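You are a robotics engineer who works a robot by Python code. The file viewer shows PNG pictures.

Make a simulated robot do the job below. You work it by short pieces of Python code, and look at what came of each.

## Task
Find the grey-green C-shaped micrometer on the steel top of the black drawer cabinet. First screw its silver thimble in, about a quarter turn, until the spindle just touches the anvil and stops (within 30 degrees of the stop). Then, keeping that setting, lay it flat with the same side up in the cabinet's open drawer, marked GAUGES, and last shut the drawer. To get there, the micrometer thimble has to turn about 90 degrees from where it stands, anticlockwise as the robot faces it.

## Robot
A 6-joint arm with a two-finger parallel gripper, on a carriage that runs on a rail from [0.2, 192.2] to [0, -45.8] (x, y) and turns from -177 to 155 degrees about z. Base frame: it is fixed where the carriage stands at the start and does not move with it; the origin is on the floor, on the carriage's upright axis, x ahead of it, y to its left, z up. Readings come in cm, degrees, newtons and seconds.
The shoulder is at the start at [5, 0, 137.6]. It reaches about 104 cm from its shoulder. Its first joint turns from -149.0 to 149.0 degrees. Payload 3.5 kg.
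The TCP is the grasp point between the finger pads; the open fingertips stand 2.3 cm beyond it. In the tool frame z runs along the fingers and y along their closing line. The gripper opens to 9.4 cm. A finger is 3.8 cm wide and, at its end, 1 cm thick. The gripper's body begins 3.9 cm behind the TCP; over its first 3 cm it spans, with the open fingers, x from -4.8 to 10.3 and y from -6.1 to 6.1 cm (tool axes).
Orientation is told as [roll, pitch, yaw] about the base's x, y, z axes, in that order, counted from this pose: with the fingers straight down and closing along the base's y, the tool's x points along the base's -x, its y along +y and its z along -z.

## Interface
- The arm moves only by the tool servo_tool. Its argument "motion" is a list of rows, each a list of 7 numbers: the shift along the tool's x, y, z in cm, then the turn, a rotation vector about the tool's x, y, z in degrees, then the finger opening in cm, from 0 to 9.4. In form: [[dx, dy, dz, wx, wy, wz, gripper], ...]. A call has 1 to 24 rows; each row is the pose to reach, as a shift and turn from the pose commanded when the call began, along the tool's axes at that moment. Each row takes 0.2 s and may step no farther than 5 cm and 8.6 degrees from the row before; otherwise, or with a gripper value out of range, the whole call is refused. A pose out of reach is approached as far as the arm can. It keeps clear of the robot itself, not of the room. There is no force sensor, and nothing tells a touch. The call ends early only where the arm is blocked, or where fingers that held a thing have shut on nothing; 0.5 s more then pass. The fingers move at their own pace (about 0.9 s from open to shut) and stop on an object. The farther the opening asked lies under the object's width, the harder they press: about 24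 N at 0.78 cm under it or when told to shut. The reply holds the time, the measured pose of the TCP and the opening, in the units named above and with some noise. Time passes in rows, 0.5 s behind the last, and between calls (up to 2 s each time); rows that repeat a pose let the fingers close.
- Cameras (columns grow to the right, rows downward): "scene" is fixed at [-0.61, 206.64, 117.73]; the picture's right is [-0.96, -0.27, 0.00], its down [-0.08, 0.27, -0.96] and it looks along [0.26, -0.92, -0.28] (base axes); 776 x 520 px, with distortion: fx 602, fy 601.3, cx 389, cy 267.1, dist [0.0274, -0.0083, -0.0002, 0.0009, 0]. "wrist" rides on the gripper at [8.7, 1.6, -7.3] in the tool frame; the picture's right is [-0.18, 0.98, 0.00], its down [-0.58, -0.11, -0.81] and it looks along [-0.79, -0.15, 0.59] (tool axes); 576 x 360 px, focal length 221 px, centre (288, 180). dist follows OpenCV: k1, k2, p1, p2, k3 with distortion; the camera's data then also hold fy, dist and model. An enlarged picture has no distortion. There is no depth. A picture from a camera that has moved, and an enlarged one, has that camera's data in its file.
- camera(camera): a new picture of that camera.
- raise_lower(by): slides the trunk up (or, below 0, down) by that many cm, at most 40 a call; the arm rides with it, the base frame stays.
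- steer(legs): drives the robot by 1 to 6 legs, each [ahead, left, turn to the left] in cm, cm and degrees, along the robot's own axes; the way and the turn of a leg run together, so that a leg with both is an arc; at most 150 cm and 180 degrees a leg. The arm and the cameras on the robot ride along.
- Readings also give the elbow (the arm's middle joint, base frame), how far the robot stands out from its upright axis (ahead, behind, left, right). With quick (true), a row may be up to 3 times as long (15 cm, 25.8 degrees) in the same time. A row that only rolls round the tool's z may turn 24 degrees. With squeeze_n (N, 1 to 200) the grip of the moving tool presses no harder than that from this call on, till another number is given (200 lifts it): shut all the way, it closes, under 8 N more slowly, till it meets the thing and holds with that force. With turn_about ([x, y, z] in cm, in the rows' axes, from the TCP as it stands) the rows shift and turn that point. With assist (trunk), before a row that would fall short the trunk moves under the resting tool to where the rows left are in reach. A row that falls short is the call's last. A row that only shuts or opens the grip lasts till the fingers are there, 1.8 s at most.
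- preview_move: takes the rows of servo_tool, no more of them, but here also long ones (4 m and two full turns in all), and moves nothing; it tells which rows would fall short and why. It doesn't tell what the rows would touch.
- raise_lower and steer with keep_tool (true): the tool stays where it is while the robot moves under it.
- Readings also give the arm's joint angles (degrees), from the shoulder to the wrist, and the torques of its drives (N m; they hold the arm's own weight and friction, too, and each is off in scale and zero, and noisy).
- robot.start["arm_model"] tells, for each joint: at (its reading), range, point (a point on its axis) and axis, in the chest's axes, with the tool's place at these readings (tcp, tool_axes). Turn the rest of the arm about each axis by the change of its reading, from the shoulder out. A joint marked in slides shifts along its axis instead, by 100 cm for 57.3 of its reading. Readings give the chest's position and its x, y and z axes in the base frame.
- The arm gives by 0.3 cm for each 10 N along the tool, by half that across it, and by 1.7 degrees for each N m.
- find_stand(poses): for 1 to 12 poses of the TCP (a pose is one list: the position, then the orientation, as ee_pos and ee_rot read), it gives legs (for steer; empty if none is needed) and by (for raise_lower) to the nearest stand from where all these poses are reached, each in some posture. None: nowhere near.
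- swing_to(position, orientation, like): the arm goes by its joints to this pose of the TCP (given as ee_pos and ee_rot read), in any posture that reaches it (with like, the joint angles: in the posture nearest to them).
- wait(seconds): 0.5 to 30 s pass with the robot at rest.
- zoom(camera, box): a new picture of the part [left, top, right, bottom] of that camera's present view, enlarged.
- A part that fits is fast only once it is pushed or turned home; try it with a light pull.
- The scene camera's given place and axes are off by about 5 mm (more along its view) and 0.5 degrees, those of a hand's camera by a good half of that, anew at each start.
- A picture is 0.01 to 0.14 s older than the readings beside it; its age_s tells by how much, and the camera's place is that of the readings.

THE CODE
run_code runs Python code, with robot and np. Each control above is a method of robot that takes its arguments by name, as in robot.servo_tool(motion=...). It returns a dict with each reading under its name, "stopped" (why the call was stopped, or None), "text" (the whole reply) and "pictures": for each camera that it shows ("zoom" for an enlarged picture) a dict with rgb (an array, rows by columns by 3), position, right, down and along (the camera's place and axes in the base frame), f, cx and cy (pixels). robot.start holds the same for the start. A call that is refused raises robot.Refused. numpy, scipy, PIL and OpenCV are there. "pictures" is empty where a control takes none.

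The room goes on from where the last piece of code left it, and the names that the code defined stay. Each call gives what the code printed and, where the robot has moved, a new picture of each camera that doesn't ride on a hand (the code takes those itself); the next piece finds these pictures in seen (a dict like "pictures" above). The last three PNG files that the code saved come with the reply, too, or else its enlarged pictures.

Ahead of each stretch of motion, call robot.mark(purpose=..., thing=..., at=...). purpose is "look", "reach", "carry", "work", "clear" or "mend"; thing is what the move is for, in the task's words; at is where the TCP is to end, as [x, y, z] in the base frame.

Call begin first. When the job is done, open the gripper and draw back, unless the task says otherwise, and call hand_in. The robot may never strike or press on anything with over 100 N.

Request:
begin()

```text
The code runs in /workdir/runs/start0.
t: 0.0
ee_pos: [33.68, 42.51, 120.42]
ee_rot: [0.0, 0.0, 0.1]
width: 9.4
joint angles: [-56.0, 0.0, 3.2, 3.2, 0.0, -90.0, 56.0]
joint torques: [-0.03, 0.0, 0.37, -0.14, 0.01, 0.0, -0.02]
elbow: [28.17, 34.22, 137.74]
trunk travel left (down, up): [-90.1, 6.9]
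robot x, y, heading: [-0.12, 0.48, 0.0]
stands out: [38.9, 28.7, 213.2, 66.8]
chest position: [0.04, -0.06, 137.64]
chest axes: [[1.0, 0.0, 0.0], [0.0, 1.0, 0.0], [0.0, 0.0, 1.0]]
at 0 s; pictures: scene
```

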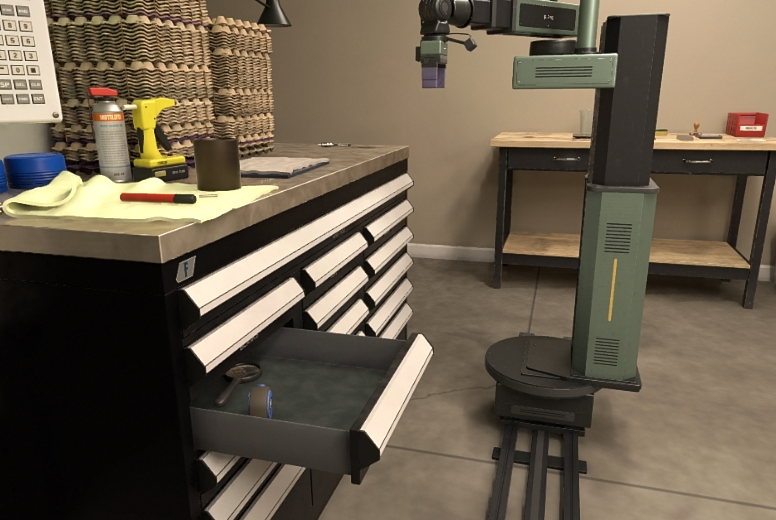

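```python
from PIL import Image
s=robot.start
for k,v in s.items():
    if k!='pictures': print(k,v)
for k,p in s['pictures'].items():
    print(k,{a:b for a,b in p.items() if a!='rgb'})
def save(p,n): Image.fromarray(p['rgb']).save(n)
r=robot.camera(camera='wrist'); save(r['pictures']['wrist'],'w.png')
print({a:b for a,b in r['pictures']['wrist'].items() if a!='rgb'})
r=robot.zoom(camera='scene',box=[280,110,410,197]); save(r['pictures']['zoom'],'z1.png')
print({a:b for a,b in r['pictures']['zoom'].items() if a!='rgb'})
r=robot.zoom(camera='scene',box=[160,290,460,500]); save(r['pictures']['zoom'],'z2.png')
```

```text
stopped None
text t: 0.0
ee_pos: [33.68, 42.51, 120.42]
ee_rot: [0.0, 0.0, 0.1]
width: 9.4
joint angles: [-56.0, 0.0, 3.2, 3.2, 0.0, -90.0, 56.0]
joint torques: [-0.03, 0.0, 0.37, -0.14, 0.01, 0.0, -0.02]
elbow: [28.17, 34.22, 137.74]
trunk travel left (down, up): [-90.1, 6.9]
robot x, y, heading: [-0.12, 0.48, 0.0]
stands out: [38.9, 28.7, 213.2, 66.8]
chest position: [0.04, -0.06, 137.64]
chest axes: [[1.0, 0.0, 0.0], [0.0, 1.0, 0.0], [0.0, 0.0, 1.0]]
t 0.0
ee_pos [33.68, 42.51, 120.42]
ee_rot [0.0, 0.0, 0.1]
width 9.4
joint angles [-56.0, 0.0, 3.2, 3.2, 0.0, -90.0, 56.0]
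joint torques [-0.03, 0.0, 0.37, -0.14, 0.01, 0.0, -0.02]
elbow [28.17, 34.22, 137.74]
trunk travel left (down, up) [-90.1, 6.9]
robot x, y, heading [-0.12, 0.48, 0.0]
stands out [38.9, 28.7, 213.2, 66.8]
chest position [0.04, -0.06, 137.64]
chest axes [[1.0, 0.0, 0.0], [0.0, 1.0, 0.0], [0.0, 0.0, 1.0]]
arm_model {'at': [-55.98, 0.0, 3.25, 3.25, 0.0, -90.0, 55.98], 'range': [[-147.0, 147.0], [0.0, 0.0], [0.0, 14.0], [0.0, 14.0], [-164.0, 164.0], [-115.0, 115.0], [-172.0, 172.0]], 'point': [[5.0, 0.0, -11.0], [5.0, 0.0, 0.0], [23.83, 27.91, 0.0], [28.12, 34.26, 0.0], [28.12, 34.26, 0.0], [33.72, 42.55, 0.0], [33.72, 42.55, -6.5]], 'axis': [[0.0, 0.0, -1.0], [0.0, 0.0, 0.0], [0.5594, 0.8289, 0.0], [0.5594, 0.8289, 0.0], [0.5594, 0.8289, 0.0], [0.8289, -0.5594, 0.0001], [0.0, -0.0001, -1.0]], 'slides': [False, False, True, True, False, False, False], 'tcp': [33.72, 42.55, -17.2], 'tool_axes': [[-1.0, 0.0, 0.0], [0.0, 1.0, -0.0001], [0.0, -0.0001, -1.0]]}
scene {'position': array([ -0.61, 206.64, 117.73]), 'right': array([-0.9616, -0.2743,  0.    ]), 'down': array([-0.0765,  0.2683, -0.9603]), 'along': array([ 0.2635, -0.9234, -0.279 ]), 'f': 602.0, 'cx': 389.0, 'cy': 267.1, 'fy': 601.3, 'dist': array([ 0.0274, -0.0083, -0.0002,  0.0009,  0.    ]), 'model': 'radial', 'age_s': 0.033}
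wrist {'position': array([ 25.03,  44.24, 127.62]), 'right': array([0.1843, 0.9829, 0.    ]), 'down': array([ 0.5812, -0.109 ,  0.8065]), 'along': array([ 0.7926, -0.1486, -0.5913]), 'f': 221.4, 'cx': 288.0, 'cy': 180.0, 'age_s': 0.017}
{'position': array([ 25.03,  44.24, 127.62]), 'right': array([0.1843, 0.9829, 0.    ]), 'down': array([ 0.5812, -0.109 ,  0.8065]), 'along': array([ 0.7926, -0.1486, -0.5913]), 'f': 221.4, 'cx': 288.0, 'cy': 180.0, 'age_s': 0.017}
{'position': array([ -0.61, 206.64, 117.73]), 'right': array([-0.9616, -0.2743,  0.    ]), 'down': array([-0.0765,  0.2683, -0.9603]), 'along': array([ 0.2635, -0.9234, -0.279 ]), 'f': 3594.9, 'cx': 650.4, 'cy': 937.8, 'age_s': 0.033}
at 0 s; pictures: w.png, z1.png, z2.png
```

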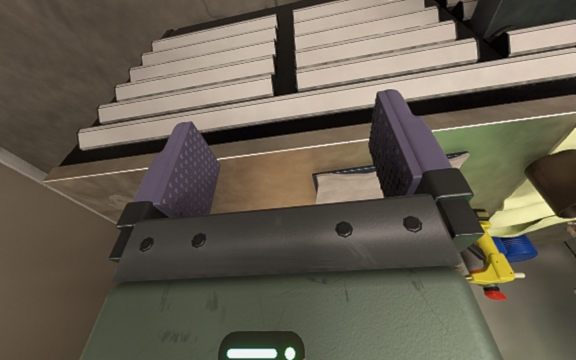

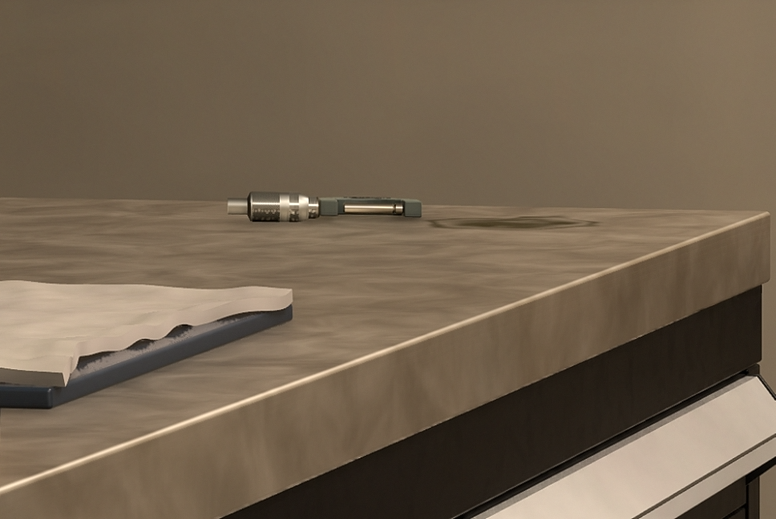

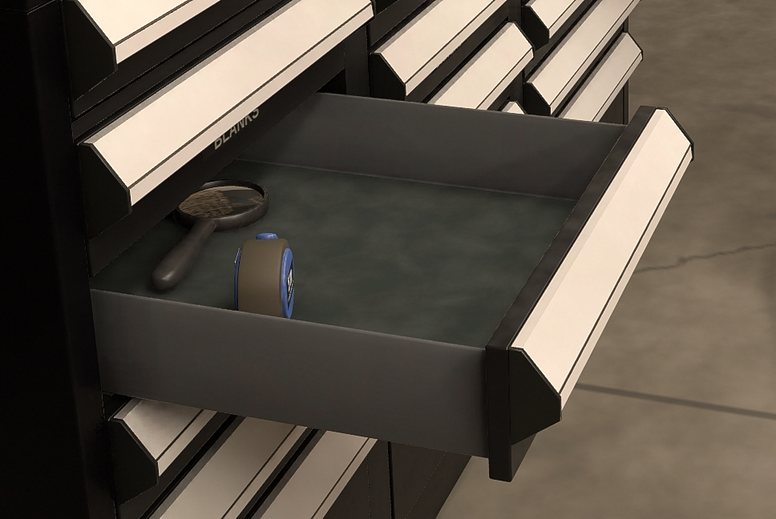

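```python
import cv2
def ray(p,u,v):
    if 'dist' in p and p.get('dist') is not None:
        K=np.array([[p['f'],0,p['cx']],[0,p.get('fy',p['f']),p['cy']],[0,0,1]])
        x,y=cv2.undistortPoints(np.array([[[u,v]]],float),K,np.array(p['dist']))[0,0]
    else:
        x,y=(u-p['cx'])/p['f'],(v-p['cy'])/p['f']
    d=np.array(p['along'])+x*np.array(p['right'])+y*np.array(p['down'])
    return np.array(p['position'],float),d/np.linalg.norm(d)
def onz(p,u,v,z):
    o,d=ray(p,u,v); return o+d*(z-o[2])/d[2]
def onax(p,u,v,i,val):
    o,d=ray(p,u,v); return o+d*(val-o[i])/d[i]
def tri(*rs):
    A=np.zeros((3,3));b=np.zeros(3)
    for o,d in rs:
        M=np.eye(3)-np.outer(d,d);A+=M;b+=M@o
    x=np.linalg.solve(A,b)
    return x,[round(float(np.linalg.norm(np.cross(x-o,d))),2) for o,d in rs]
def proj(p,X):
    X=np.array(X,float)-p['position']
    z=X@p['along'];x=X@p['right']/z;y=X@p['down']/z
    if 'dist' in p:
        k1,k2,p1,p2,k3=p['dist'];r2=x*x+y*y;c=1+k1*r2+k2*r2*r2
        x,y=x*c+2*p1*x*y+p2*(r2+2*x*x),y*c+p1*(r2+2*y*y)+2*p2*x*y
    return np.array([p['cx']+p['f']*x,p['cy']+p.get('fy',p['f'])*y]).T
np.set_printoptions(precision=2,suppress=True)
S0=s['pictures']['scene'];W0=s['pictures']['wrist']
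z1=robot.zoom(camera='scene',box=[310,128,360,161])['pictures']['zoom'];save(z1,'z1.png')
z2=robot.zoom(camera='wrist',box=[20,120,140,195])['pictures']['zoom'];save(z2,'z2.png')
z3=robot.zoom(camera='wrist',box=[290,110,490,235])['pictures']['zoom'];save(z3,'z3.png')
zA=robot.zoom(camera='scene',box=[280,110,410,197])['pictures']['zoom']
print(z1['rgb'].shape,z2['rgb'].shape)
print(tri(ray(zA,768,212),ray(W0,45,181)))
```

```text
(519, 776, 3) (360, 576, 3)
(array([ 55.29, -17.63,  98.18]), [0.41, 0.41])
at 0 s; pictures: z1.png, z2.png, z3.png
```

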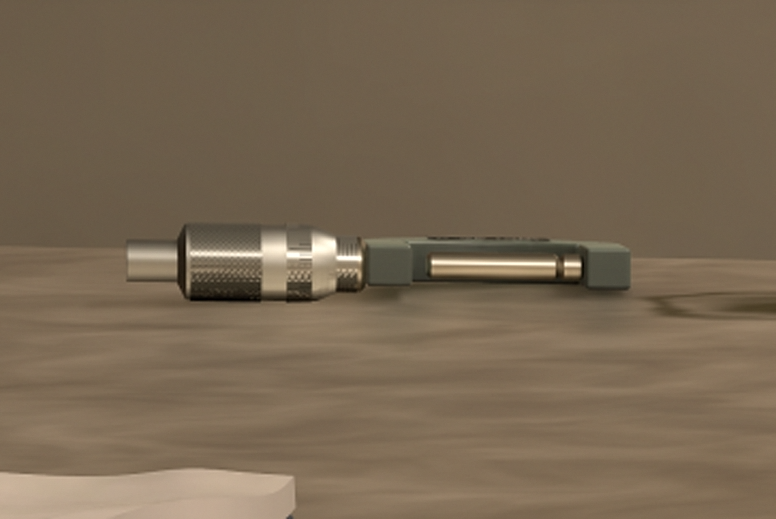

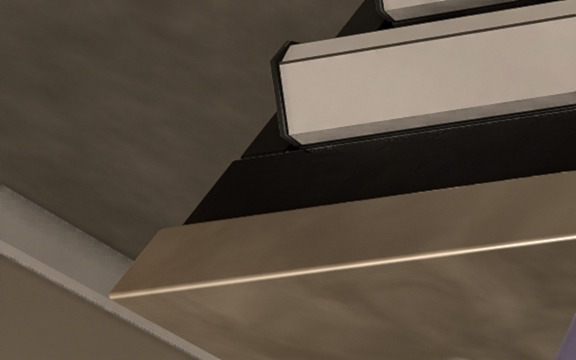

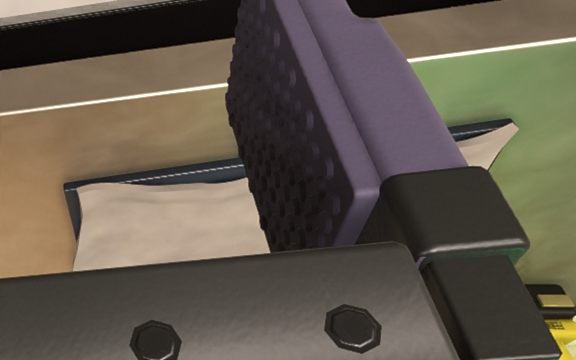

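```python
print(tri(ray(zA,768,212),ray(z2,110,297)))
for h in (97.5,98.2,99):
    print(h,'near corner',onz(S0,160,236,h),'far',onz(zA,768,212,h),'wrist edge',onz(z2,110,297,h),onz(z2,575,237,h),onz(z3,0,114,h),onz(z3,575,39,h))
    print(' mic',onz(z1,127,260,h+1.2),onz(z1,225,262,h+1.2),onz(z1,630,268,h+1))
    print(' mat', onz(z3,66,187,h+1),onz(z3,512,122,h+1), onz(zA,293,308,h+1),onz(zA,52,390,h+1))
print(z1['f'])
z4=robot.zoom(camera='scene',box=[395,0,515,100])['pictures']['zoom'];save(z4,'z1.png')
z5=robot.zoom(camera='scene',box=[400,0,700,200])['pictures']['zoom'];save(z5,'z2.png')
z6=robot.zoom(camera='scene',box=[180,0,420,200])['pictures']['zoom'];save(z6,'z3.png')
```

```text
(array([ 55.55, -18.63,  98.1 ]), [0.4, 0.4])
97.5 near corner [ 55.11 133.2   97.5 ] far [ 58.21 -27.83  97.5 ] wrist edge [ 55.61 -19.54  97.5 ] [55.69  5.93 97.5 ] [55.68 38.89 97.5 ] [55.73 73.51 97.5 ]
 mic [88.76 -8.93 98.7 ] [86.24 -9.04 98.7 ] [ 76.99 -12.39  98.5 ]
 mat [63.24 42.55 98.5 ] [61.63 72.15 98.5 ] [64.06 42.9  98.5 ] [62.48 73.49 98.5 ]
98.2 near corner [ 53.19 135.74  98.2 ] far [ 56.18 -19.72  98.2 ] wrist edge [ 54.9  -18.06  98.2 ] [54.98  6.82 98.2 ] [54.97 39.02 98.2 ] [55.01 72.83 98.2 ]
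 mic [85.47 -1.   99.4 ] [83.05 -1.11 99.4 ] [74.16 -4.41 99.2 ]
 mat [62.32 42.59 99.2 ] [60.75 71.48 99.2 ] [61.71 48.86 99.2 ] [60.18 78.33 99.2 ]
99 near corner [ 50.98 138.65  99.  ] far [ 53.85 -10.45  99.  ] wrist edge [ 54.09 -16.37  99.  ] [54.16  7.83 99.  ] [54.15 39.16 99.  ] [54.2  72.05 99.  ]
 mic [ 81.72   8.06 100.2 ] [ 79.4    7.96 100.2 ] [ 70.93   4.7  100.  ]
 mat [ 61.27  42.64 100.  ] [ 59.74  70.71 100.  ] [ 59.02  55.67 100.  ] [ 57.55  83.87 100.  ]
9334.9
at 0 s; pictures: z1.png, z2.png, z3.png
```

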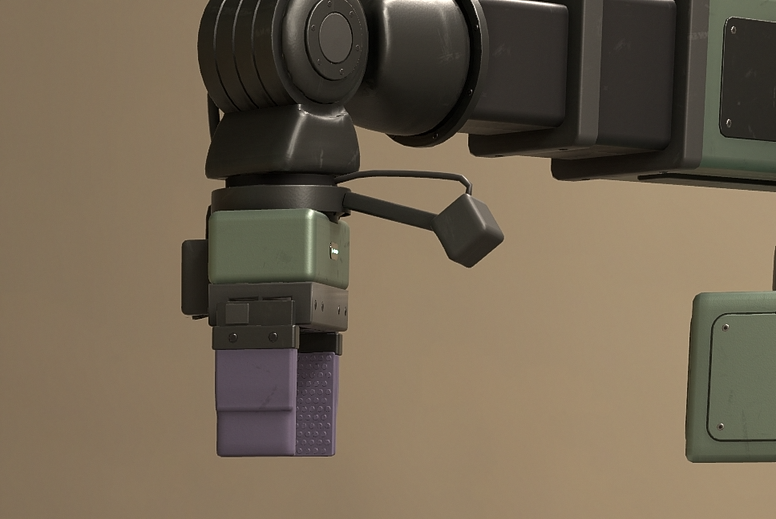

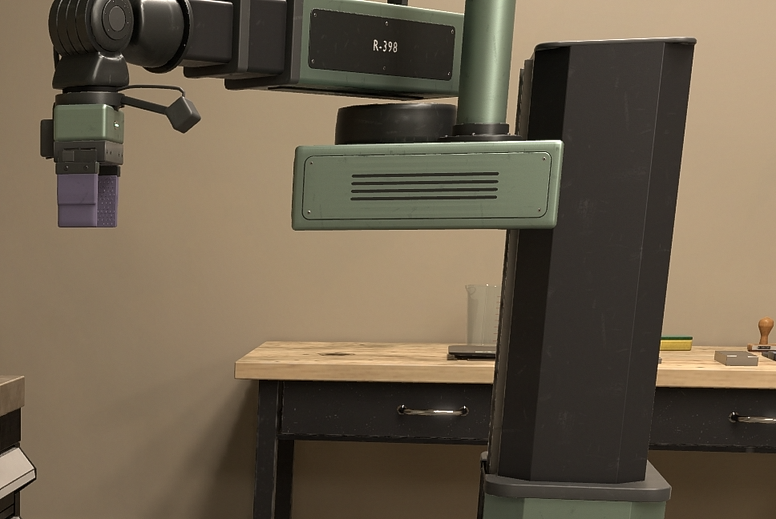

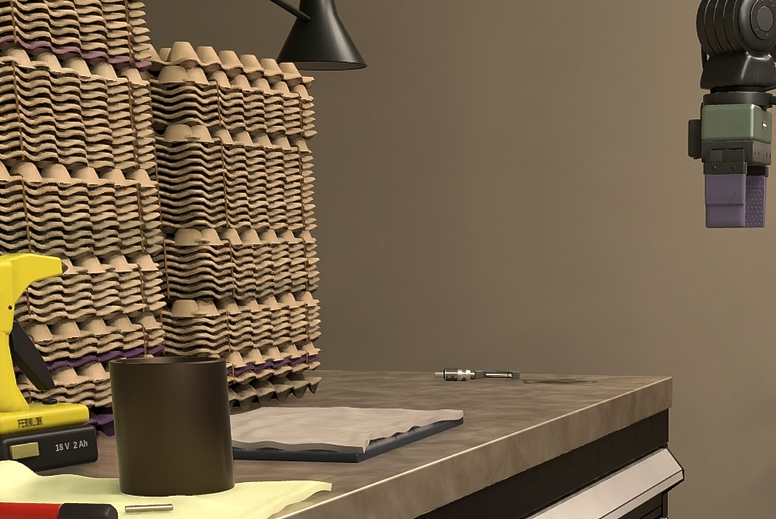

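```python
from scipy.spatial.transform import Rotation as Rot, Slerp
R0=np.diag([-1.,1,-1])
def Rm(rpy): return Rot.from_euler('xyz',rpy,degrees=True).as_matrix()@R0
def rpy(R): return Rot.from_matrix(R@R0.T).as_euler('xyz',degrees=True)
rd=[robot.camera(camera='wrist') for i in range(3)]
print([ (r.get('ee_pos'),r.get('ee_rot')) for r in rd])
cmd={'P':np.array([33.71,42.53,120.42]),'R':Rm([0,0,0]),'g':9.4}
def rows_of(poses):
    rows=[]
    for P,R,g in poses:
        d=cmd['R'].T@(np.array(P)-cmd['P']); w=Rot.from_matrix(cmd['R'].T@R).as_rotvec(degrees=True)
        rows.append([float(x) for x in (*d,*w,g)])
    return rows
def show(r):
    print({k:r[k] for k in ('t','ee_pos','ee_rot','width','joint angles','joint torques','stopped') if k in r})
def run(poses,**kw):
    r=robot.servo_tool(motion=rows_of(poses),**kw)
    cmd['P'],cmd['R'],cmd['g']=np.array(poses[-1][0],float),poses[-1][1],poses[-1][2]
    show(r); print(' cmd',cmd['P'],rpy(cmd['R']))
    if r['stopped']: print(r['text'])
    return r
def line(P,R=None,g=None,n=None,v=3.0,w=6.0,start=None,ease=True):
    P0,Ra,g0=start if start is not None else (cmd['P'],cmd['R'],cmd['g'])
    P=np.array(P,float); R=Ra if R is None else R; g=g0 if g is None else g
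    rv=Rot.from_matrix(R@Ra.T).as_rotvec()
    if n is None: n=int(max(2,np.ceil(np.linalg.norm(P-P0)/v),np.ceil(np.degrees(np.linalg.norm(rv))/w*1.1)))
    out=[]
    for i in range(1,n+1):
        t=i/n; u=t*t*(3-2*t) if ease else t
        out.append((P0+(P-P0)*u,Rot.from_rotvec(rv*u).as_matrix()@Ra,g0+(g-g0)*u))
    return out
ps=line([69,-1,112],Rm([0,0,10]),n=19)
print(robot.preview_move(motion=rows_of(ps))['text'])
```

```text
[(None, None), (None, None), (None, None)]
would fall short: row 3, 4, 5, 6, 7, 8, 9, 10, 11, 12, 13, 14, 15, 16, 17, 18, 19 (row 3: the arm can't take that pose from this posture; short by 2.2 cm and 0.0 degrees; no clear posture reaches the last pose from here; with assist the robot looks for a place from which the rows are in reach)
at 0 s; pictures: scene
```

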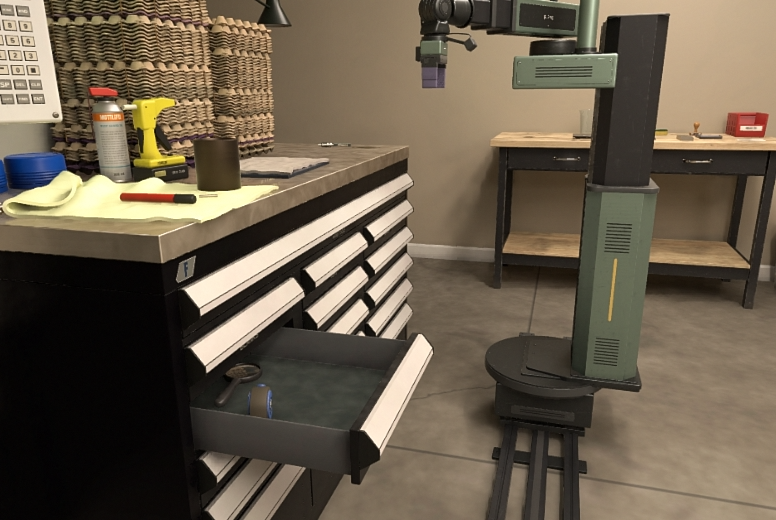

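```python
def pv(poses,**kw):
    r=robot.preview_move(motion=rows_of(poses),**kw); return r['text']
P=cmd['P']
for d in ([0,0,-0.5],[0,0,-1],[0,0,-2],[0,0,-4],[0,0,-8],[0,0,-15],[0,0,1],[0,0,3],[0,0,6],[5,0,0],[0,-5,0],[35,-43,0],[10,-10,0]):
    print(d,pv([(P+np.array(d),cmd['R'],9.4)]))
print(pv(line([69,-1,120.42],Rm([0,0,10]),n=19)))
print(robot.find_stand(poses=[[69,-1,112,0,0,10],[82,-1,101,0,0,10]]))
print(robot.find_stand(poses=[[82,-1,101,0,0,10]]))
```

```text
[0, 0, -0.5] would fall short: row 1 (row 1: the arm can't take that pose from this posture; short by 0.5 cm and 0.0 degrees; no clear posture reaches the last pose from here; with assist the robot looks for a place from which the rows are in reach)
[0, 0, -1] would fall short: row 1 (row 1: the arm can't take that pose from this posture; short by 1.0 cm and 0.0 degrees; no clear posture reaches the last pose from here; with assist the robot looks for a place from which the rows are in reach)
[0, 0, -2] would fall short: row 1 (row 1: the arm can't take that pose from this posture; short by 2.0 cm and 0.0 degrees; no clear posture reaches the last pose from here; with assist the robot looks for a place from which the rows are in reach)
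[0, 0, -4] would fall short: row 1 (row 1: the arm can't take that pose from this posture; short by 3.9 cm and 0.0 degrees; no clear posture reaches the last pose from here; with assist the robot looks for a place from which the rows are in reach)
[0, 0, -8] would fall short: row 1 (row 1: the arm can't take that pose from this posture; short by 7.9 cm and 0.0 degrees; no clear posture reaches the last pose from here; with assist the robot looks for a place from which the rows are in reach)
[0, 0, -15] would fall short: row 1 (row 1: the arm can't take that pose from this posture; short by 14.9 cm and 0.0 degrees; the last pose is in reach with the trunk moved by -15.0 cm; with assist the robot looks for a place from which the rows are in reach)
[0, 0, 1] would fall short: row 1 (row 1: the arm can't take that pose from this posture; short by 1.0 cm and 0.0 degrees; no clear posture reaches the last pose from here; with assist the robot looks for a place from which the rows are in reach)
[0, 0, 3] would fall short: row 1 (row 1: the arm can't take that pose from this posture; short by 3.1 cm and 0.0 degrees; no clear posture reaches the last pose from here; with assist the robot looks for a place from which the rows are in reach)
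[0, 0, 6] would fall short: row 1 (row 1: the arm can't take that pose from this posture; short by 6.1 cm and 0.0 degrees; no clear posture reaches the last pose from here; with assist the robot looks for a place from which the rows are in reach)
[5, 0, 0] every row is in reach
[0, -5, 0] every row is in reach
[35, -43, 0] every row is in reach
[10, -10, 0] every row is in reach
would fall short: row 16, 17 (row 16: the arm can't take that pose from this posture; short by 1.8 cm and 0.0 degrees; another posture of the arm reaches the last pose; with assist the robot looks for a place from which the rows are in reach)
{'stopped': None, 'text': 'legs: None\nby: None', 'legs': None, 'by': None, 'pictures': {}}
{'stopped': None, 'text': 'legs: None\nby: None', 'legs': None, 'by': None, 'pictures': {}}
at 0 s; pictures: scene
```

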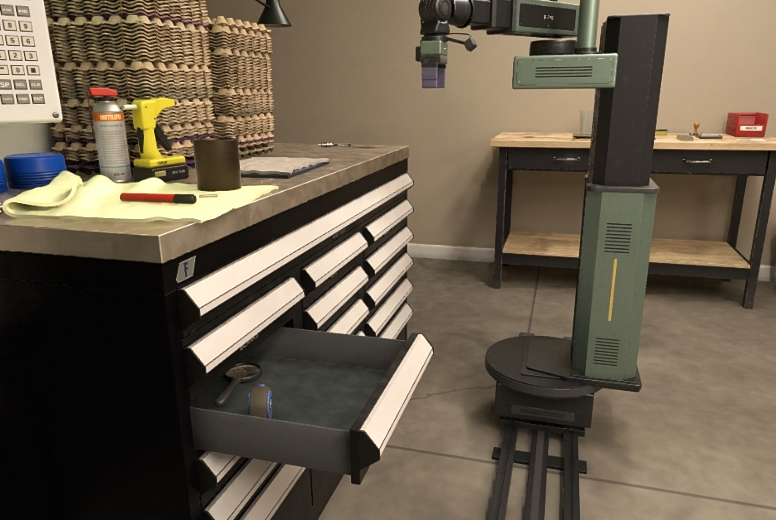

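```python
ps=line([69,-1,120.42],Rm([0,0,10]),n=19)
for i in (14,15,16,17): print(i+1,ps[i][0],rpy(ps[i][1]),pv([ps[i]]))
for n in (17,18,20,22,24):
    print(n,pv(line([69,-1,120.42],Rm([0,0,10]),n=n)))
    print(n,pv(line([69,-1,120.42],Rm([0,0,0]),n=n)))
for z in (100.42,101,105.42,110.42): print(z,robot.find_stand(poses=[[82,-1,z,0,0,10]])['text'])
import inspect
print([m for m in dir(robot) if not m.startswith('_')])
```

```text
15 [ 64.97   3.98 120.42] [0.   0.   8.86] every row is in reach
16 [ 66.64   1.91 120.42] [0.   0.   9.33] every row is in reach
17 [ 67.91   0.35 120.42] [0.   0.   9.69] every row is in reach
18 [ 68.72  -0.65 120.42] [0.   0.   9.92] every row is in reach
17 would fall short: row 16 (row 16: the arm can't take that pose from this posture; short by 0.8 cm and 0.0 degrees; another posture of the arm reaches the last pose; with assist the robot looks for a place from which the rows are in reach)
17 would fall short: row 16 (row 16: the arm can't take that pose from this posture; short by 0.8 cm and 0.0 degrees; another posture of the arm reaches the last pose; with assist the robot looks for a place from which the rows are in reach)
18 would fall short: row 16 (row 16: the arm can't take that pose from this posture; short by 1.2 cm and 0.0 degrees; another posture of the arm reaches the last pose; with assist the robot looks for a place from which the rows are in reach)
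18 would fall short: row 16 (row 16: the arm can't take that pose from this posture; short by 1.2 cm and 0.0 degrees; another posture of the arm reaches the last pose; with assist the robot looks for a place from which the rows are in reach)
20 would fall short: row 16, 17, 18 (row 16: the arm can't take that pose from this posture; short by 2.0 cm and 0.0 degrees; another posture of the arm reaches the last pose; with assist the robot looks for a place from which the rows are in reach)
20 would fall short: row 16, 17, 18 (row 16: the arm can't take that pose from this posture; short by 2.0 cm and 0.0 degrees; another posture of the arm reaches the last pose; with assist the robot looks for a place from which the rows are in reach)
22 would fall short: row 16, 17, 18 (row 16: the arm can't take that pose from this posture; short by 2.2 cm and 0.0 degrees; another posture of the arm reaches the last pose; with assist the robot looks for a place from which the rows are in reach)
22 would fall short: row 16, 17, 18 (row 16: the arm can't take that pose from this posture; short by 2.2 cm and 0.0 degrees; another posture of the arm reaches the last pose; with assist the robot looks for a place from which the rows are in reach)
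24 would fall short: row 16, 17, 18 (row 16: the arm can't take that pose from this posture; short by 2.2 cm and 0.0 degrees; another posture of the arm reaches the last pose; with assist the robot looks for a place from which the rows are in reach)
24 would fall short: row 16, 17, 18 (row 16: the arm can't take that pose from this posture; short by 2.2 cm and 0.0 degrees; another posture of the arm reaches the last pose; with assist the robot looks for a place from which the rows are in reach)
100.42 legs: []
by: -20.0
101 legs: None
by: None
105.42 legs: None
by: None
110.42 legs: []
by: -10.0
['Refused', 'start']
at 0 s; pictures: scene
```

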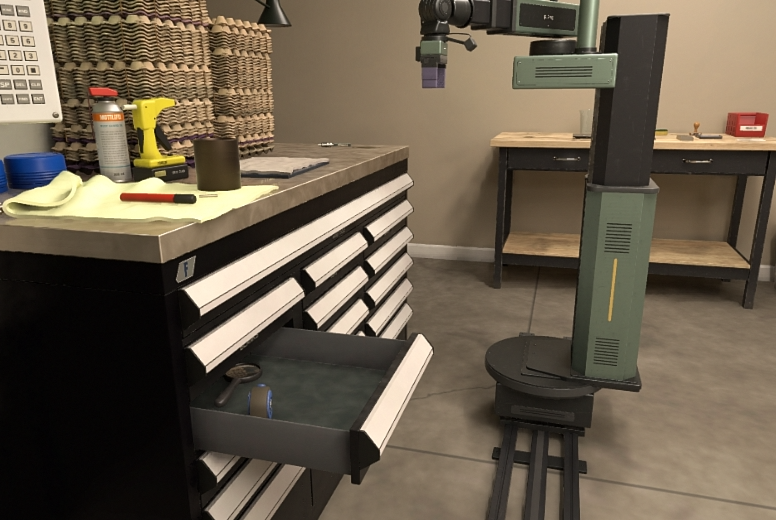

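```python
def prof(n,a=3):
    v=np.array([min(1,(i+0.5)/a,(n-i-0.5)/a) for i in range(n)]); return np.cumsum(v)/v.sum()
def line(P,R=None,g=None,n=None,v=3.0,w=6.0,start=None,a=3):
    P0,Ra,g0=start if start is not None else (cmd['P'],cmd['R'],cmd['g'])
    P=np.array(P,float); R=Ra if R is None else R; g=g0 if g is None else g
    rv=Rot.from_matrix(R@Ra.T).as_rotvec()
    if n is None: n=int(max(2,np.ceil(np.linalg.norm(P-P0)/v),np.ceil(np.degrees(np.linalg.norm(rv))/w)))+1
    return [(P0+(P-P0)*u,Rot.from_rotvec(rv*u).as_matrix()@Ra,g0+(g-g0)*u) for u in prof(n,a)]
ps=line([69,0,120.42],Rm([0,0,8]),n=15)
for i,dz in zip((12,13,14),(0.5,1.3,2.0)): ps[i][0][2]-=dz
print(pv(ps))
robot.mark(purpose='reach',thing='micrometer thimble',at=[69,0,112])
r=run(ps); print(r['text'])
W1=robot.camera(camera='wrist')['pictures']['wrist'];save(W1,'w.png')
```

```text
would fall short: row 13, 14, 15 (row 13: the arm can't take that pose from this posture; short by 1.9 cm and 0.0 degrees; no clear posture reaches the last pose from here; with assist the robot looks for a place from which the rows are in reach)
{'t': 2.7, 'ee_pos': [59.36, 11.41, 120.31], 'ee_rot': [0.3, 0.2, 5.7], 'width': 9.4, 'joint angles': [-11.8, 0.0, 4.4, 4.4, 0.3, -90.1, 6.2], 'joint torques': [-0.5, 0.01, -0.16, -0.43, -0.03, 0.05, 0.01], 'stopped': None}
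 cmd [ 69.     0.   118.42] [0. 0. 8.]
t: 2.7
ee_pos: [59.36, 11.41, 120.31]
ee_rot: [0.3, 0.2, 5.7]
width: 9.4
joint angles: [-11.8, 0.0, 4.4, 4.4, 0.3, -90.1, 6.2]
joint torques: [-0.5, 0.01, -0.16, -0.43, -0.03, 0.05, 0.01]
elbow: [49.63, 9.17, 137.75]
out of reach, approached as far as the arm can: row 11 (row 11: the arm can't take that pose from this posture; short by 3.5 cm and 0.0 degrees)
joints allow a turn about the tool's z of: [160.0, -170.0]
trunk travel left (down, up): [-90.1, 6.9]
robot x, y, heading: [-0.12, 0.48, 0.0]
stands out: [64.3, 28.7, 213.2, 66.8]
chest position: [0.05, -0.07, 137.64]
chest axes: [[1.0, 0.0, -0.0001], [0.0, 1.0, 0.0001], [0.0001, -0.0001, 1.0]]
at 3 s; pictures: scene, w.png
```

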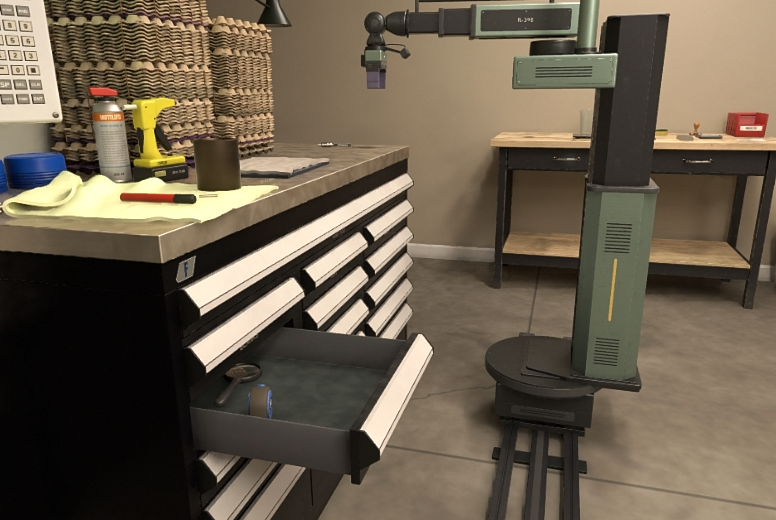

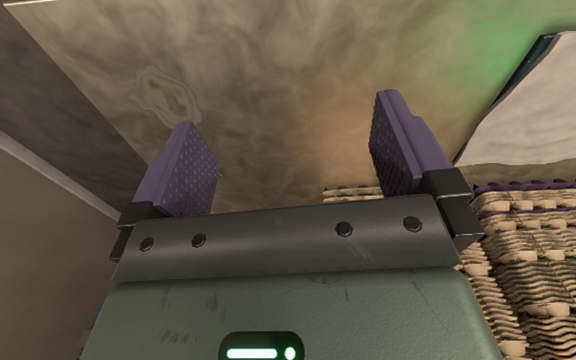

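```python
def pvr(rows,**kw):
    t=robot.preview_move(motion=[[float(x) for x in r] for r in rows],**kw)['text']
    return t.replace("the arm can't take that pose from this posture; ",'').replace("; with assist the robot looks for a place from which the rows are in reach",'')
for dz in (-0.4,-0.3,-0.2,-0.15,-0.1,-0.05,0,0.05,0.1,0.15,0.2,0.3,0.4):
    print(dz,pvr([[0,0,dz,0,0,0,9.4]]),'|',pvr([[-3,-3,dz,0,0,0,9.4]]))
print(ps[9][0],rpy(ps[9][1]),ps[10][0],rpy(ps[10][1]))
print({a:b for a,b in W1.items() if a!='rgb'})
print(W1['right'].tolist(),W1['down'].tolist(),W1['along'].tolist())
```

```text
-0.4 would fall short: row 1 (row 1: short by 0.3 cm and 0.0 degrees; another posture of the arm reaches the last pose) | would fall short: row 1 (row 1: short by 2.2 cm and 0.0 degrees; another posture of the arm reaches the last pose)
-0.3 every row is in reach | would fall short: row 1 (row 1: short by 1.1 cm and 0.0 degrees; another posture of the arm reaches the last pose)
-0.2 every row is in reach | every row is in reach
-0.15 every row is in reach | every row is in reach
-0.1 every row is in reach | every row is in reach
-0.05 every row is in reach | every row is in reach
0 every row is in reach | every row is in reach
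0.05 every row is in reach | every row is in reach
0.1 every row is in reach | every row is in reach
0.15 every row is in reach | every row is in reach
0.2 every row is in reach | every row is in reach
0.3 would fall short: row 1 (row 1: short by 0.4 cm and 0.0 degrees; no clear posture reaches the last pose from here) | would fall short: row 1 (row 1: short by 1.1 cm and 0.0 degrees; no clear posture reaches the last pose from here)
0.4 would fall short: row 1 (row 1: short by 0.5 cm and 0.0 degrees; no clear posture reaches the last pose from here) | would fall short: row 1 (row 1: short by 2.2 cm and 0.0 degrees; no clear posture reaches the last pose from here)
[ 58.71  12.4  120.42] [0.   0.   5.67] [ 61.65   8.86 120.42] [0.   0.   6.33]
{'position': array([ 50.48,  12.16, 127.48]), 'right': array([0.08, 1.  , 0.  ]), 'down': array([ 0.59, -0.05,  0.8 ]), 'along': array([ 0.8 , -0.07, -0.59]), 'f': 221.4, 'cx': 288.0, 'cy': 180.0, 'age_s': 0.045}
[0.084, 0.9965, 0.0041] [0.5925, -0.0533, 0.8038] [0.8012, -0.065, -0.5949]
at 3 s; pictures: scene
```

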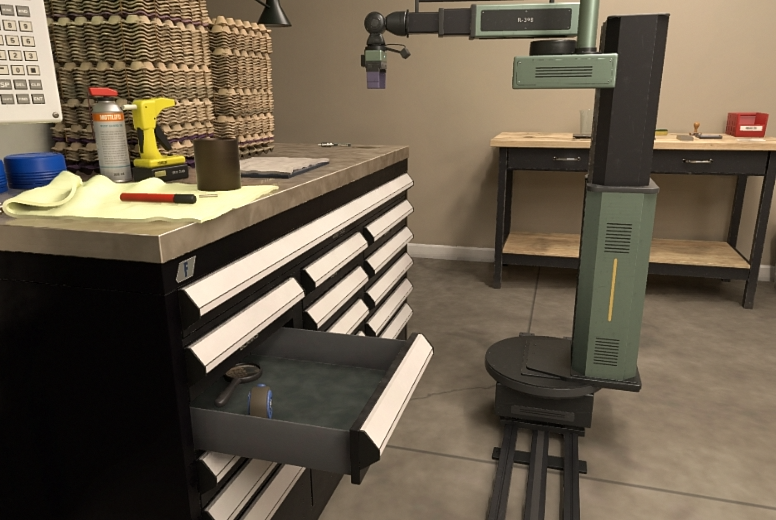

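```python
def okz(x,y,dz,n=4):
    rows=[[x*i/n,y*i/n,dz*i/n,0,0,0,cmd['g']] for i in range(1,n+1)]
    return 'every row' in pvr(rows)
def zr(x,y):
    out=[]
    for sg in (-1,1):
        lo,hi=0,0.9
        if not okz(x,y,0): return None
        for i in range(6):
            m=(lo+hi)/2
            if okz(x,y,sg*m): lo=m
            else: hi=m
        out.append(sg*(lo+hi)/2)
    return np.array(out),np.mean(out).round(3)
import time
t0=time.time()
for xy in ((0,0),(-3,0),(-20,0),(10,0),(0,20),(0,-20)): print(xy,zr(*xy))
print(time.time()-t0)
```

```text
(0, 0) (array([-0.53,  0.06]), np.float64(-0.232))
(-3, 0) (array([-0.47,  0.02]), np.float64(-0.225))
(-20, 0) (array([-0.49,  0.02]), np.float64(-0.232))
(10, 0) (array([-0.47,  0.02]), np.float64(-0.225))
(0, 20) (array([-0.49,  0.02]), np.float64(-0.232))
(0, -20) (array([-0.49,  0.02]), np.float64(-0.232))
22.85961127281189
at 3 s; pictures: scene
```

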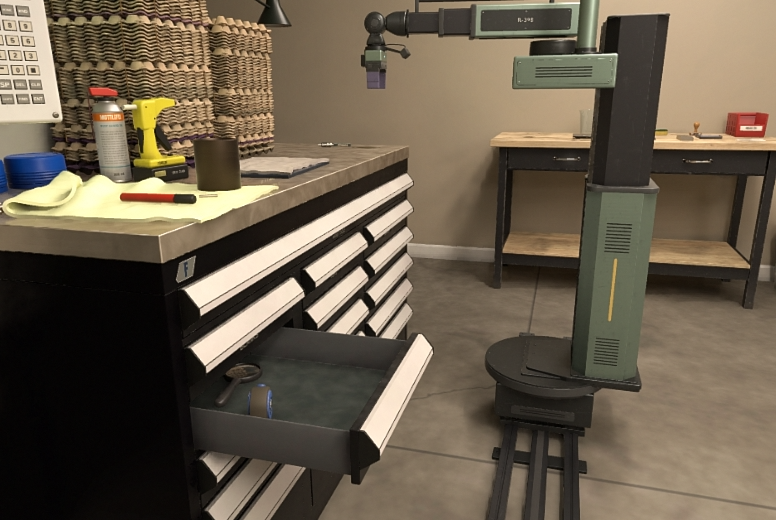

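```python
def okl(n,dz):
    rows=[[0,0,0,0,0,0,9.4]]*(n-1)+[[0,0,dz,0,0,0,9.4]]
    return pvr(rows)
for n in (1,2,3,4,6,8,12,16,20,24):
    print(n,okl(n,0),'|',okl(n,1.0)[:70],'|',okl(n,-1.0)[:70])
print(pvr([[0,0,0.1*i,0,0,0,9.4] for i in range(1,10)]))
print(pvr([[0,0,-0.1*i,0,0,0,9.4] for i in range(1,10)]))
print(pvr([[0,0,0.025*i,0,0,0,9.4] for i in range(1,5)]))
print(pvr([[0,0,0.05*i,0,0,0,9.4] for i in range(1,5)]))
```

```text
1 every row is in reach | would fall short: row 1 (row 1: short by 1.1 cm and 0.0 degrees; no cl | would fall short: row 1 (row 1: short by 0.9 cm and 0.0 degrees; no cl
2 every row is in reach | would fall short: row 2 (row 2: short by 1.1 cm and 0.0 degrees; no cl | would fall short: row 2 (row 2: short by 0.9 cm and 0.0 degrees; no cl
3 every row is in reach | would fall short: row 3 (row 3: short by 1.1 cm and 0.0 degrees; no cl | would fall short: row 3 (row 3: short by 0.9 cm and 0.0 degrees; no cl
4 every row is in reach | would fall short: row 4 (row 4: short by 1.1 cm and 0.0 degrees; no cl | would fall short: row 4 (row 4: short by 0.9 cm and 0.0 degrees; no cl
6 every row is in reach | would fall short: row 6 (row 6: short by 1.1 cm and 0.0 degrees; no cl | would fall short: row 6 (row 6: short by 0.9 cm and 0.0 degrees; no cl
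8 every row is in reach | would fall short: row 8 (row 8: short by 1.1 cm and 0.0 degrees; no cl | would fall short: row 8 (row 8: short by 0.9 cm and 0.0 degrees; no cl
12 every row is in reach | would fall short: row 12 (row 12: short by 1.1 cm and 0.0 degrees; no  | would fall short: row 12 (row 12: short by 0.9 cm and 0.0 degrees; no 
16 every row is in reach | would fall short: row 16 (row 16: short by 1.0 cm and 0.0 degrees; no  | would fall short: row 16 (row 16: short by 1.0 cm and 0.0 degrees; no 
20 every row is in reach | would fall short: row 20 (row 20: short by 1.1 cm and 0.0 degrees; no  | would fall short: row 20 (row 20: short by 0.9 cm and 0.0 degrees; no 
24 every row is in reach | would fall short: row 24 (row 24: short by 1.1 cm and 0.0 degrees; no  | would fall short: row 24 (row 24: short by 1.0 cm and 0.0 degrees; no 
would fall short: row 2, 3, 4, 5, 6, 7, 8, 9 (row 2: short by 0.3 cm and 0.0 degrees; no clear posture reaches the last pose from here)
would fall short: row 6, 7, 8, 9 (row 6: short by 0.3 cm and 0.0 degrees; no clear posture reaches the last pose from here; it does with the tool turned by [-15.0, -2.0, 0.0] degrees about the base axes)
would fall short: row 4 (row 4: short by 0.3 cm and 0.0 degrees; no clear posture reaches the last pose from here)
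would fall short: row 3, 4 (row 3: short by 0.4 cm and 0.0 degrees; no clear posture reaches the last pose from here)
at 3 s; pictures: scene
```

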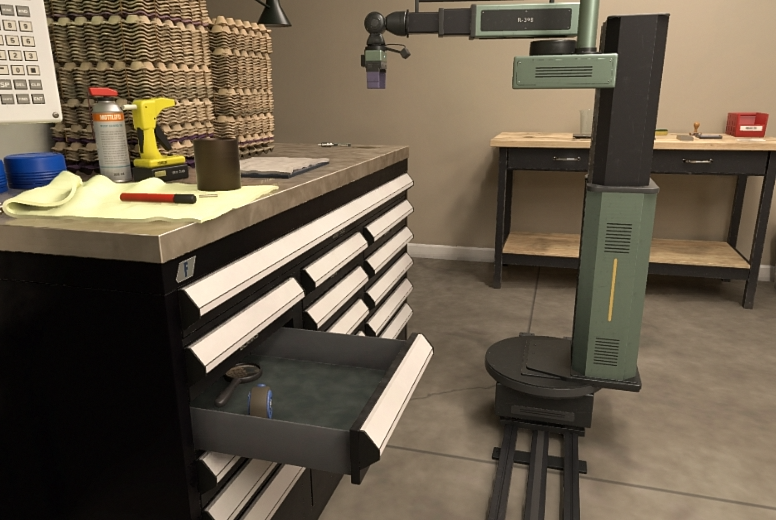

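```python
cmd['P']=ps[9][0]+(ps[10][0]-ps[9][0])*0.25; cmd['R']=Rm([0,0,5.83])
z=robot.zoom(camera='wrist',box=[170,140,266,200])['pictures']['zoom'];save(z,'z1.png')
print(onz(W1,221,174,99.1))
print(tri(ray(W0,43,182),ray(W1,7,4)))
print(tri(ray(z3,66,187),ray(W1,542,35)))
zz=robot.zoom(camera='wrist',box=[0,0,96,60])['pictures']['zoom'];save(zz,'z2.png')
zy=robot.zoom(camera='wrist',box=[480,10,576,70])['pictures']['zoom'];save(zy,'z3.png')
```

```text
[85.37 -4.61 99.1 ]
(array([ 55.74, -19.25,  97.48]), [0.24, 0.24])
(array([64.39, 42.4 , 97.39]), [0.21, 0.21])
at 3 s; pictures: z1.png, z2.png, z3.png
```

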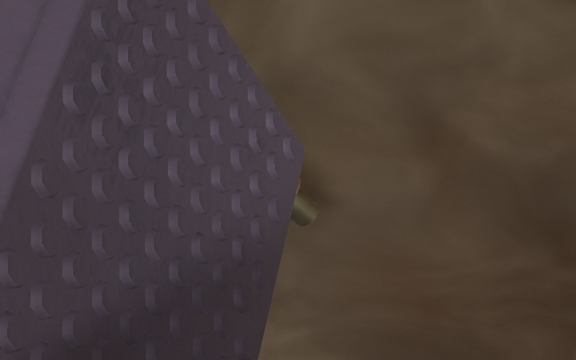

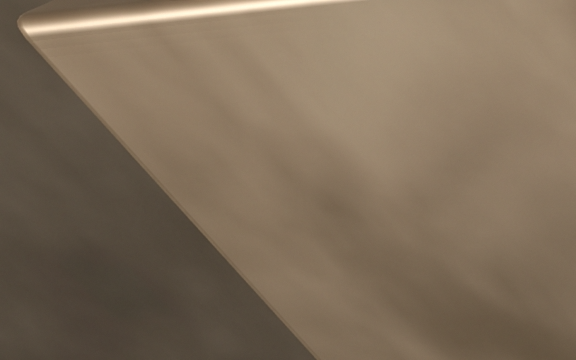

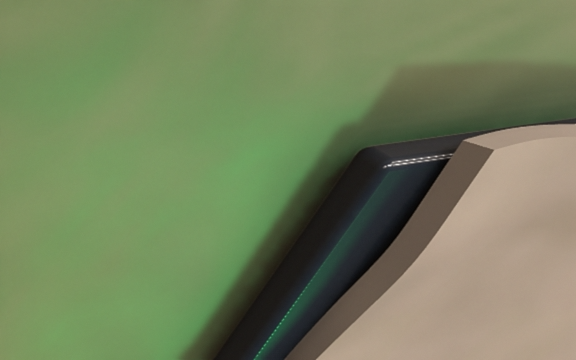

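```python
import re
last={}
def run(poses,tries=6,**kw):
    poses=list(poses)
    while poses:
        part=poses[:24]
        r=robot.servo_tool(motion=rows_of(part),**kw); last.update(r)
        m=re.search(r'row (\d+): .*?short by ([\d.]+) cm and ([\d.]+) deg',r['text'])
        show(r)
        if r['stopped']:
            print('STOPPED',r['text']); cmd['P']=np.array(r['ee_pos'],float);cmd['R']=Rm(r['ee_rot']); return r
        if m:
            k=int(m.group(1));sh=float(m.group(2))
            A=(cmd['P'],cmd['R'],cmd['g']) if k==1 else part[k-2];B=part[k-1]
            L=np.linalg.norm(B[0]-A[0]); f=0 if L<1e-6 else float(np.clip(1-np.sqrt(max(0,sh**2-0.07))/L,0,1))
            rv=Rot.from_matrix(B[1]@A[1].T).as_rotvec()
            cmd['P']=A[0]+(B[0]-A[0])*f;cmd['R']=Rot.from_rotvec(rv*f).as_matrix()@A[1];cmd['g']=B[2]
            print(' short:',m.group(0),'f',round(f,2),'cmd',cmd['P'],rpy(cmd['R']))
            poses=poses[k-1:];tries-=1
            if tries<=0: print('GAVE UP');return r
        else:
            cmd['P'],cmd['R'],cmd['g']=np.array(part[-1][0],float),part[-1][1],part[-1][2]
            poses=poses[24:]
    print(' cmd',cmd['P'],rpy(cmd['R']))
    return r
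def lift(by):
    r=robot.raise_lower(by=float(by)); last.update(r); cmd['P']=cmd['P']+[0,0,by]; show(r); print(' chest',r['chest position'],'cmd',cmd['P'])
    if r['stopped']: print(r['text'])
    return r
def wr(n='w.png'):
    p=robot.camera(camera='wrist')['pictures']['wrist']
    if n: save(p,n)
    return p
def zm(cam,box,n=None):
    p=robot.zoom(camera=cam,box=[float(b) for b in box])['pictures']['zoom']
    if n: save(p,n)
    return p
def zat(cam,X,w,n=None):
    p=wr(None) if cam=='wrist' else S0
    H,Wd=p['rgb'].shape[:2];u,v=proj(p,X);h=w*H/Wd
    l=np.clip(u-w/2,0,Wd-w);t=np.clip(v-h/2,0,H-h)
    return zm(cam,[l,t,l+w,t+h],n)
robot.mark(purpose='reach',thing='micrometer thimble',at=[74,-6,110.4])
run(line([74,-6,120.42],Rm([0,0,6]),n=8))
W2=wr(None); Z2=zat('wrist',[81,-7,98.5],112,'z1.png')
lift(-10)
W3=wr(); Z3=zat('wrist',[81,-7,98.5],176,'z2.png')
```

```text
{'t': 3.3, 'ee_pos': [59.86, 11.02, 120.42], 'ee_rot': [0.2, 0.1, 5.7], 'width': 9.4, 'joint angles': [-11.3, 0.0, 4.6, 4.6, 0.3, -90.1, 5.6], 'joint torques': [0.37, 0.05, 0.18, 0.2, -0.05, 0.02, -0.04], 'stopped': None}
 short: row 2: the arm can't take that pose from this posture; short by 2.4 cm and 0.0 deg f 0.0 cmd [ 59.93  10.93 120.42] [0.   0.   5.84]
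{'t': 5.3, 'ee_pos': [73.86, -6.12, 120.39], 'ee_rot': [0.0, 0.3, 6.2], 'width': 9.4, 'joint angles': [4.9, 0.0, 8.4, 8.4, 0.0, -90.2, -11.1], 'joint torques': [-0.44, 0.0, -0.34, -0.28, -0.04, 0.05, 0.02], 'stopped': None}
 cmd [ 74.    -6.   120.42] [0. 0. 6.]
{'t': 6.9, 'ee_pos': [73.93, -5.96, 110.47], 'ee_rot': [0.0, 0.3, 6.2], 'width': 9.4, 'joint angles': [4.9, 0.0, 8.4, 8.4, 0.0, -90.2, -11.1], 'joint torques': [-0.06, 0.04, -0.03, 0.06, 0.02, 0.01, -0.01], 'stopped': None}
 chest [0.08, 0.04, 127.6] cmd [ 74.    -6.   110.42]
at 7 s; pictures: scene, z1.png, w.png, z2.png
```

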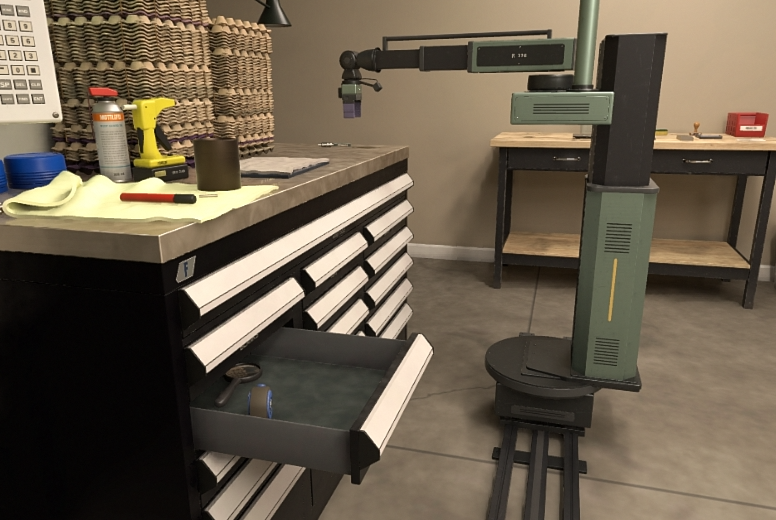

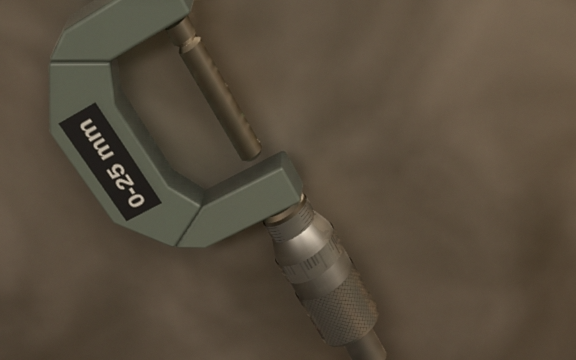

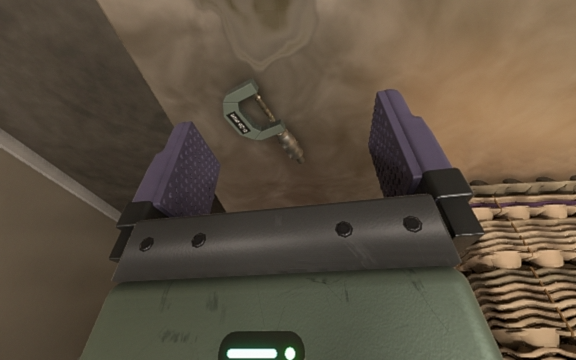

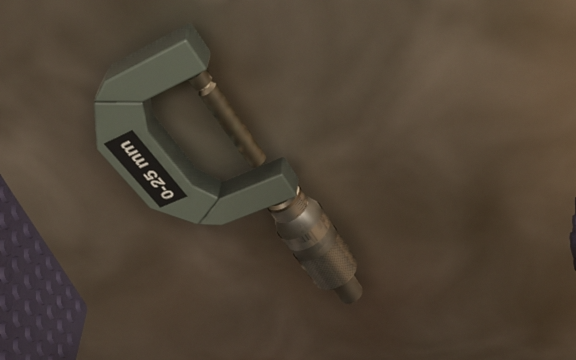

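```python
a=[(59,123),(95,102),(161,203),(126,221)];b=[(104,146),(133,129),(187,195),(160,210)]
for p,q in zip(a,b): print(tri(ray(Z2,*p),ray(Z3,*q)))
print('end',tri(ray(z,307,217),ray(Z3,353,296)), tri(ray(z1,127,260),ray(Z3,353,296)))
print('gap',tri(ray(Z2,189,44),ray(Z3,207,88)), tri(ray(z1,556,267),ray(Z3,207,88)))
ZS1=zm('scene',[295,85,400,155],'z1.png')
Z3a=zm('wrist',[240,110,336,170],'z2.png')
Z3b=zm('wrist',[205,78,307,142],'z3.png')
```

```text
(array([ 78.86, -12.55,  98.92]), [0.01, 0.01])
(array([ 78.62, -11.63,  98.48]), [0.01, 0.01])
(array([ 81.38, -10.49,  98.5 ]), [0.01, 0.01])
(array([ 81.55, -11.42,  98.98]), [0.0, 0.0])
end (array([86.54, -5.  , 98.83]), [0.07, 0.07]) (array([86.94, -4.94, 98.89]), [0.23, 0.23])
gap (array([77.53, -9.09, 98.27]), [0.0, 0.0]) (array([77.48, -8.97, 98.69]), [0.19, 0.19])
at 7 s; pictures: z1.png, z2.png, z3.png
```

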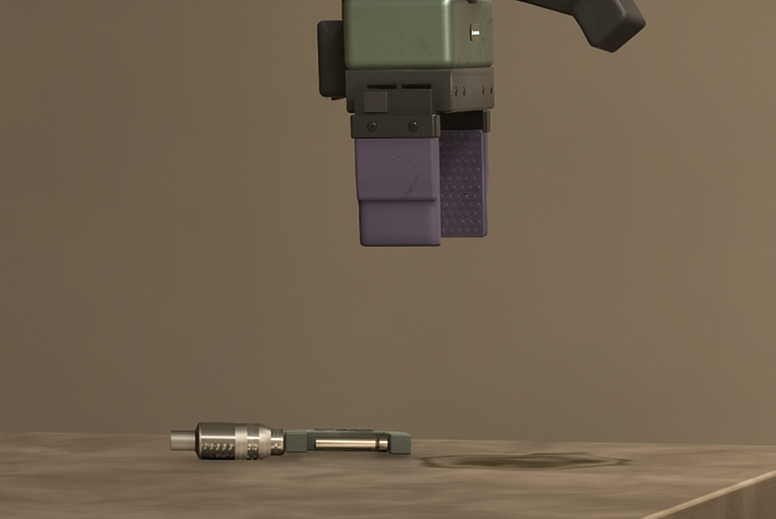

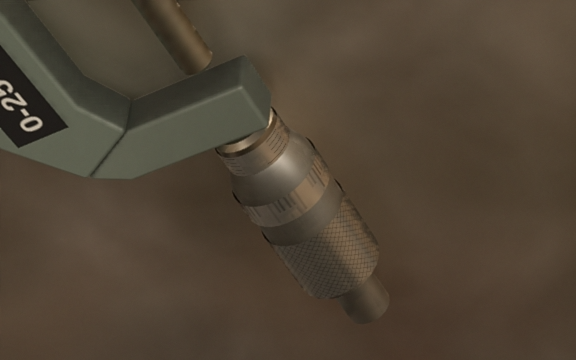

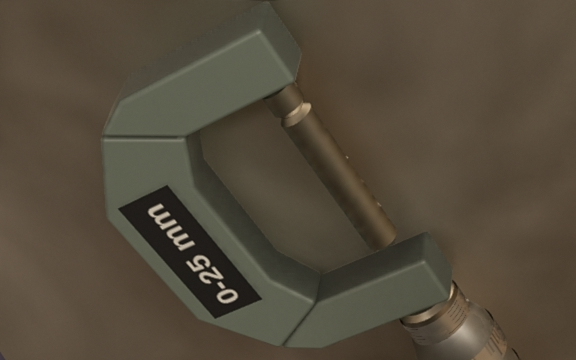

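```python
Pn=np.array([73.92,-6.02,110.43]);Rn=Rm([0,0.25,6.2])
for t,px in (([-1.9,5.7,2.3],(360,246)),([1.9,5.7,2.3],(434,246)),([1.9,-4.7,2.3],(484,237))):
    X=Pn+Rn@np.array(t); print(X,proj(ZS1,X),px)
Pn0=np.array([33.71,42.53,120.43]);Rn0=Rm([0,0,0])
for t,px in (([-1.9,5.7,2.3],(217,456)),([1.9,5.7,2.3],(292,456)),([1.9,-4.7,2.3],(333,455))):
    X=Pn0+Rn0@np.array(t); print(X,proj(z4,X),px)
print(ZS1['f'],z4['f'])
ZS2=zm('scene',[335,100,371,124],'z1.png')
ZS3=zm('scene',[316,134,352,158],'z2.png')
print(ZS2['f'])
```

```text
[ 75.18  -0.15 108.12] [357.52 261.4 ] (360, 246)
[ 71.41  -0.56 108.14] [434.86 261.64] (434, 246)
[ 72.53 -10.9  108.14] [481.43 252.41] (484, 237)
[ 35.61  48.23 118.13] [218.82 467.88] (217, 456)
[ 31.81  48.23 118.13] [294.3  467.82] (292, 456)
[ 31.81  37.83 118.13] [334.36 468.31] (333, 455)
4454.0 3147.9
9334.9
at 7 s; pictures: z1.png, z2.png
```

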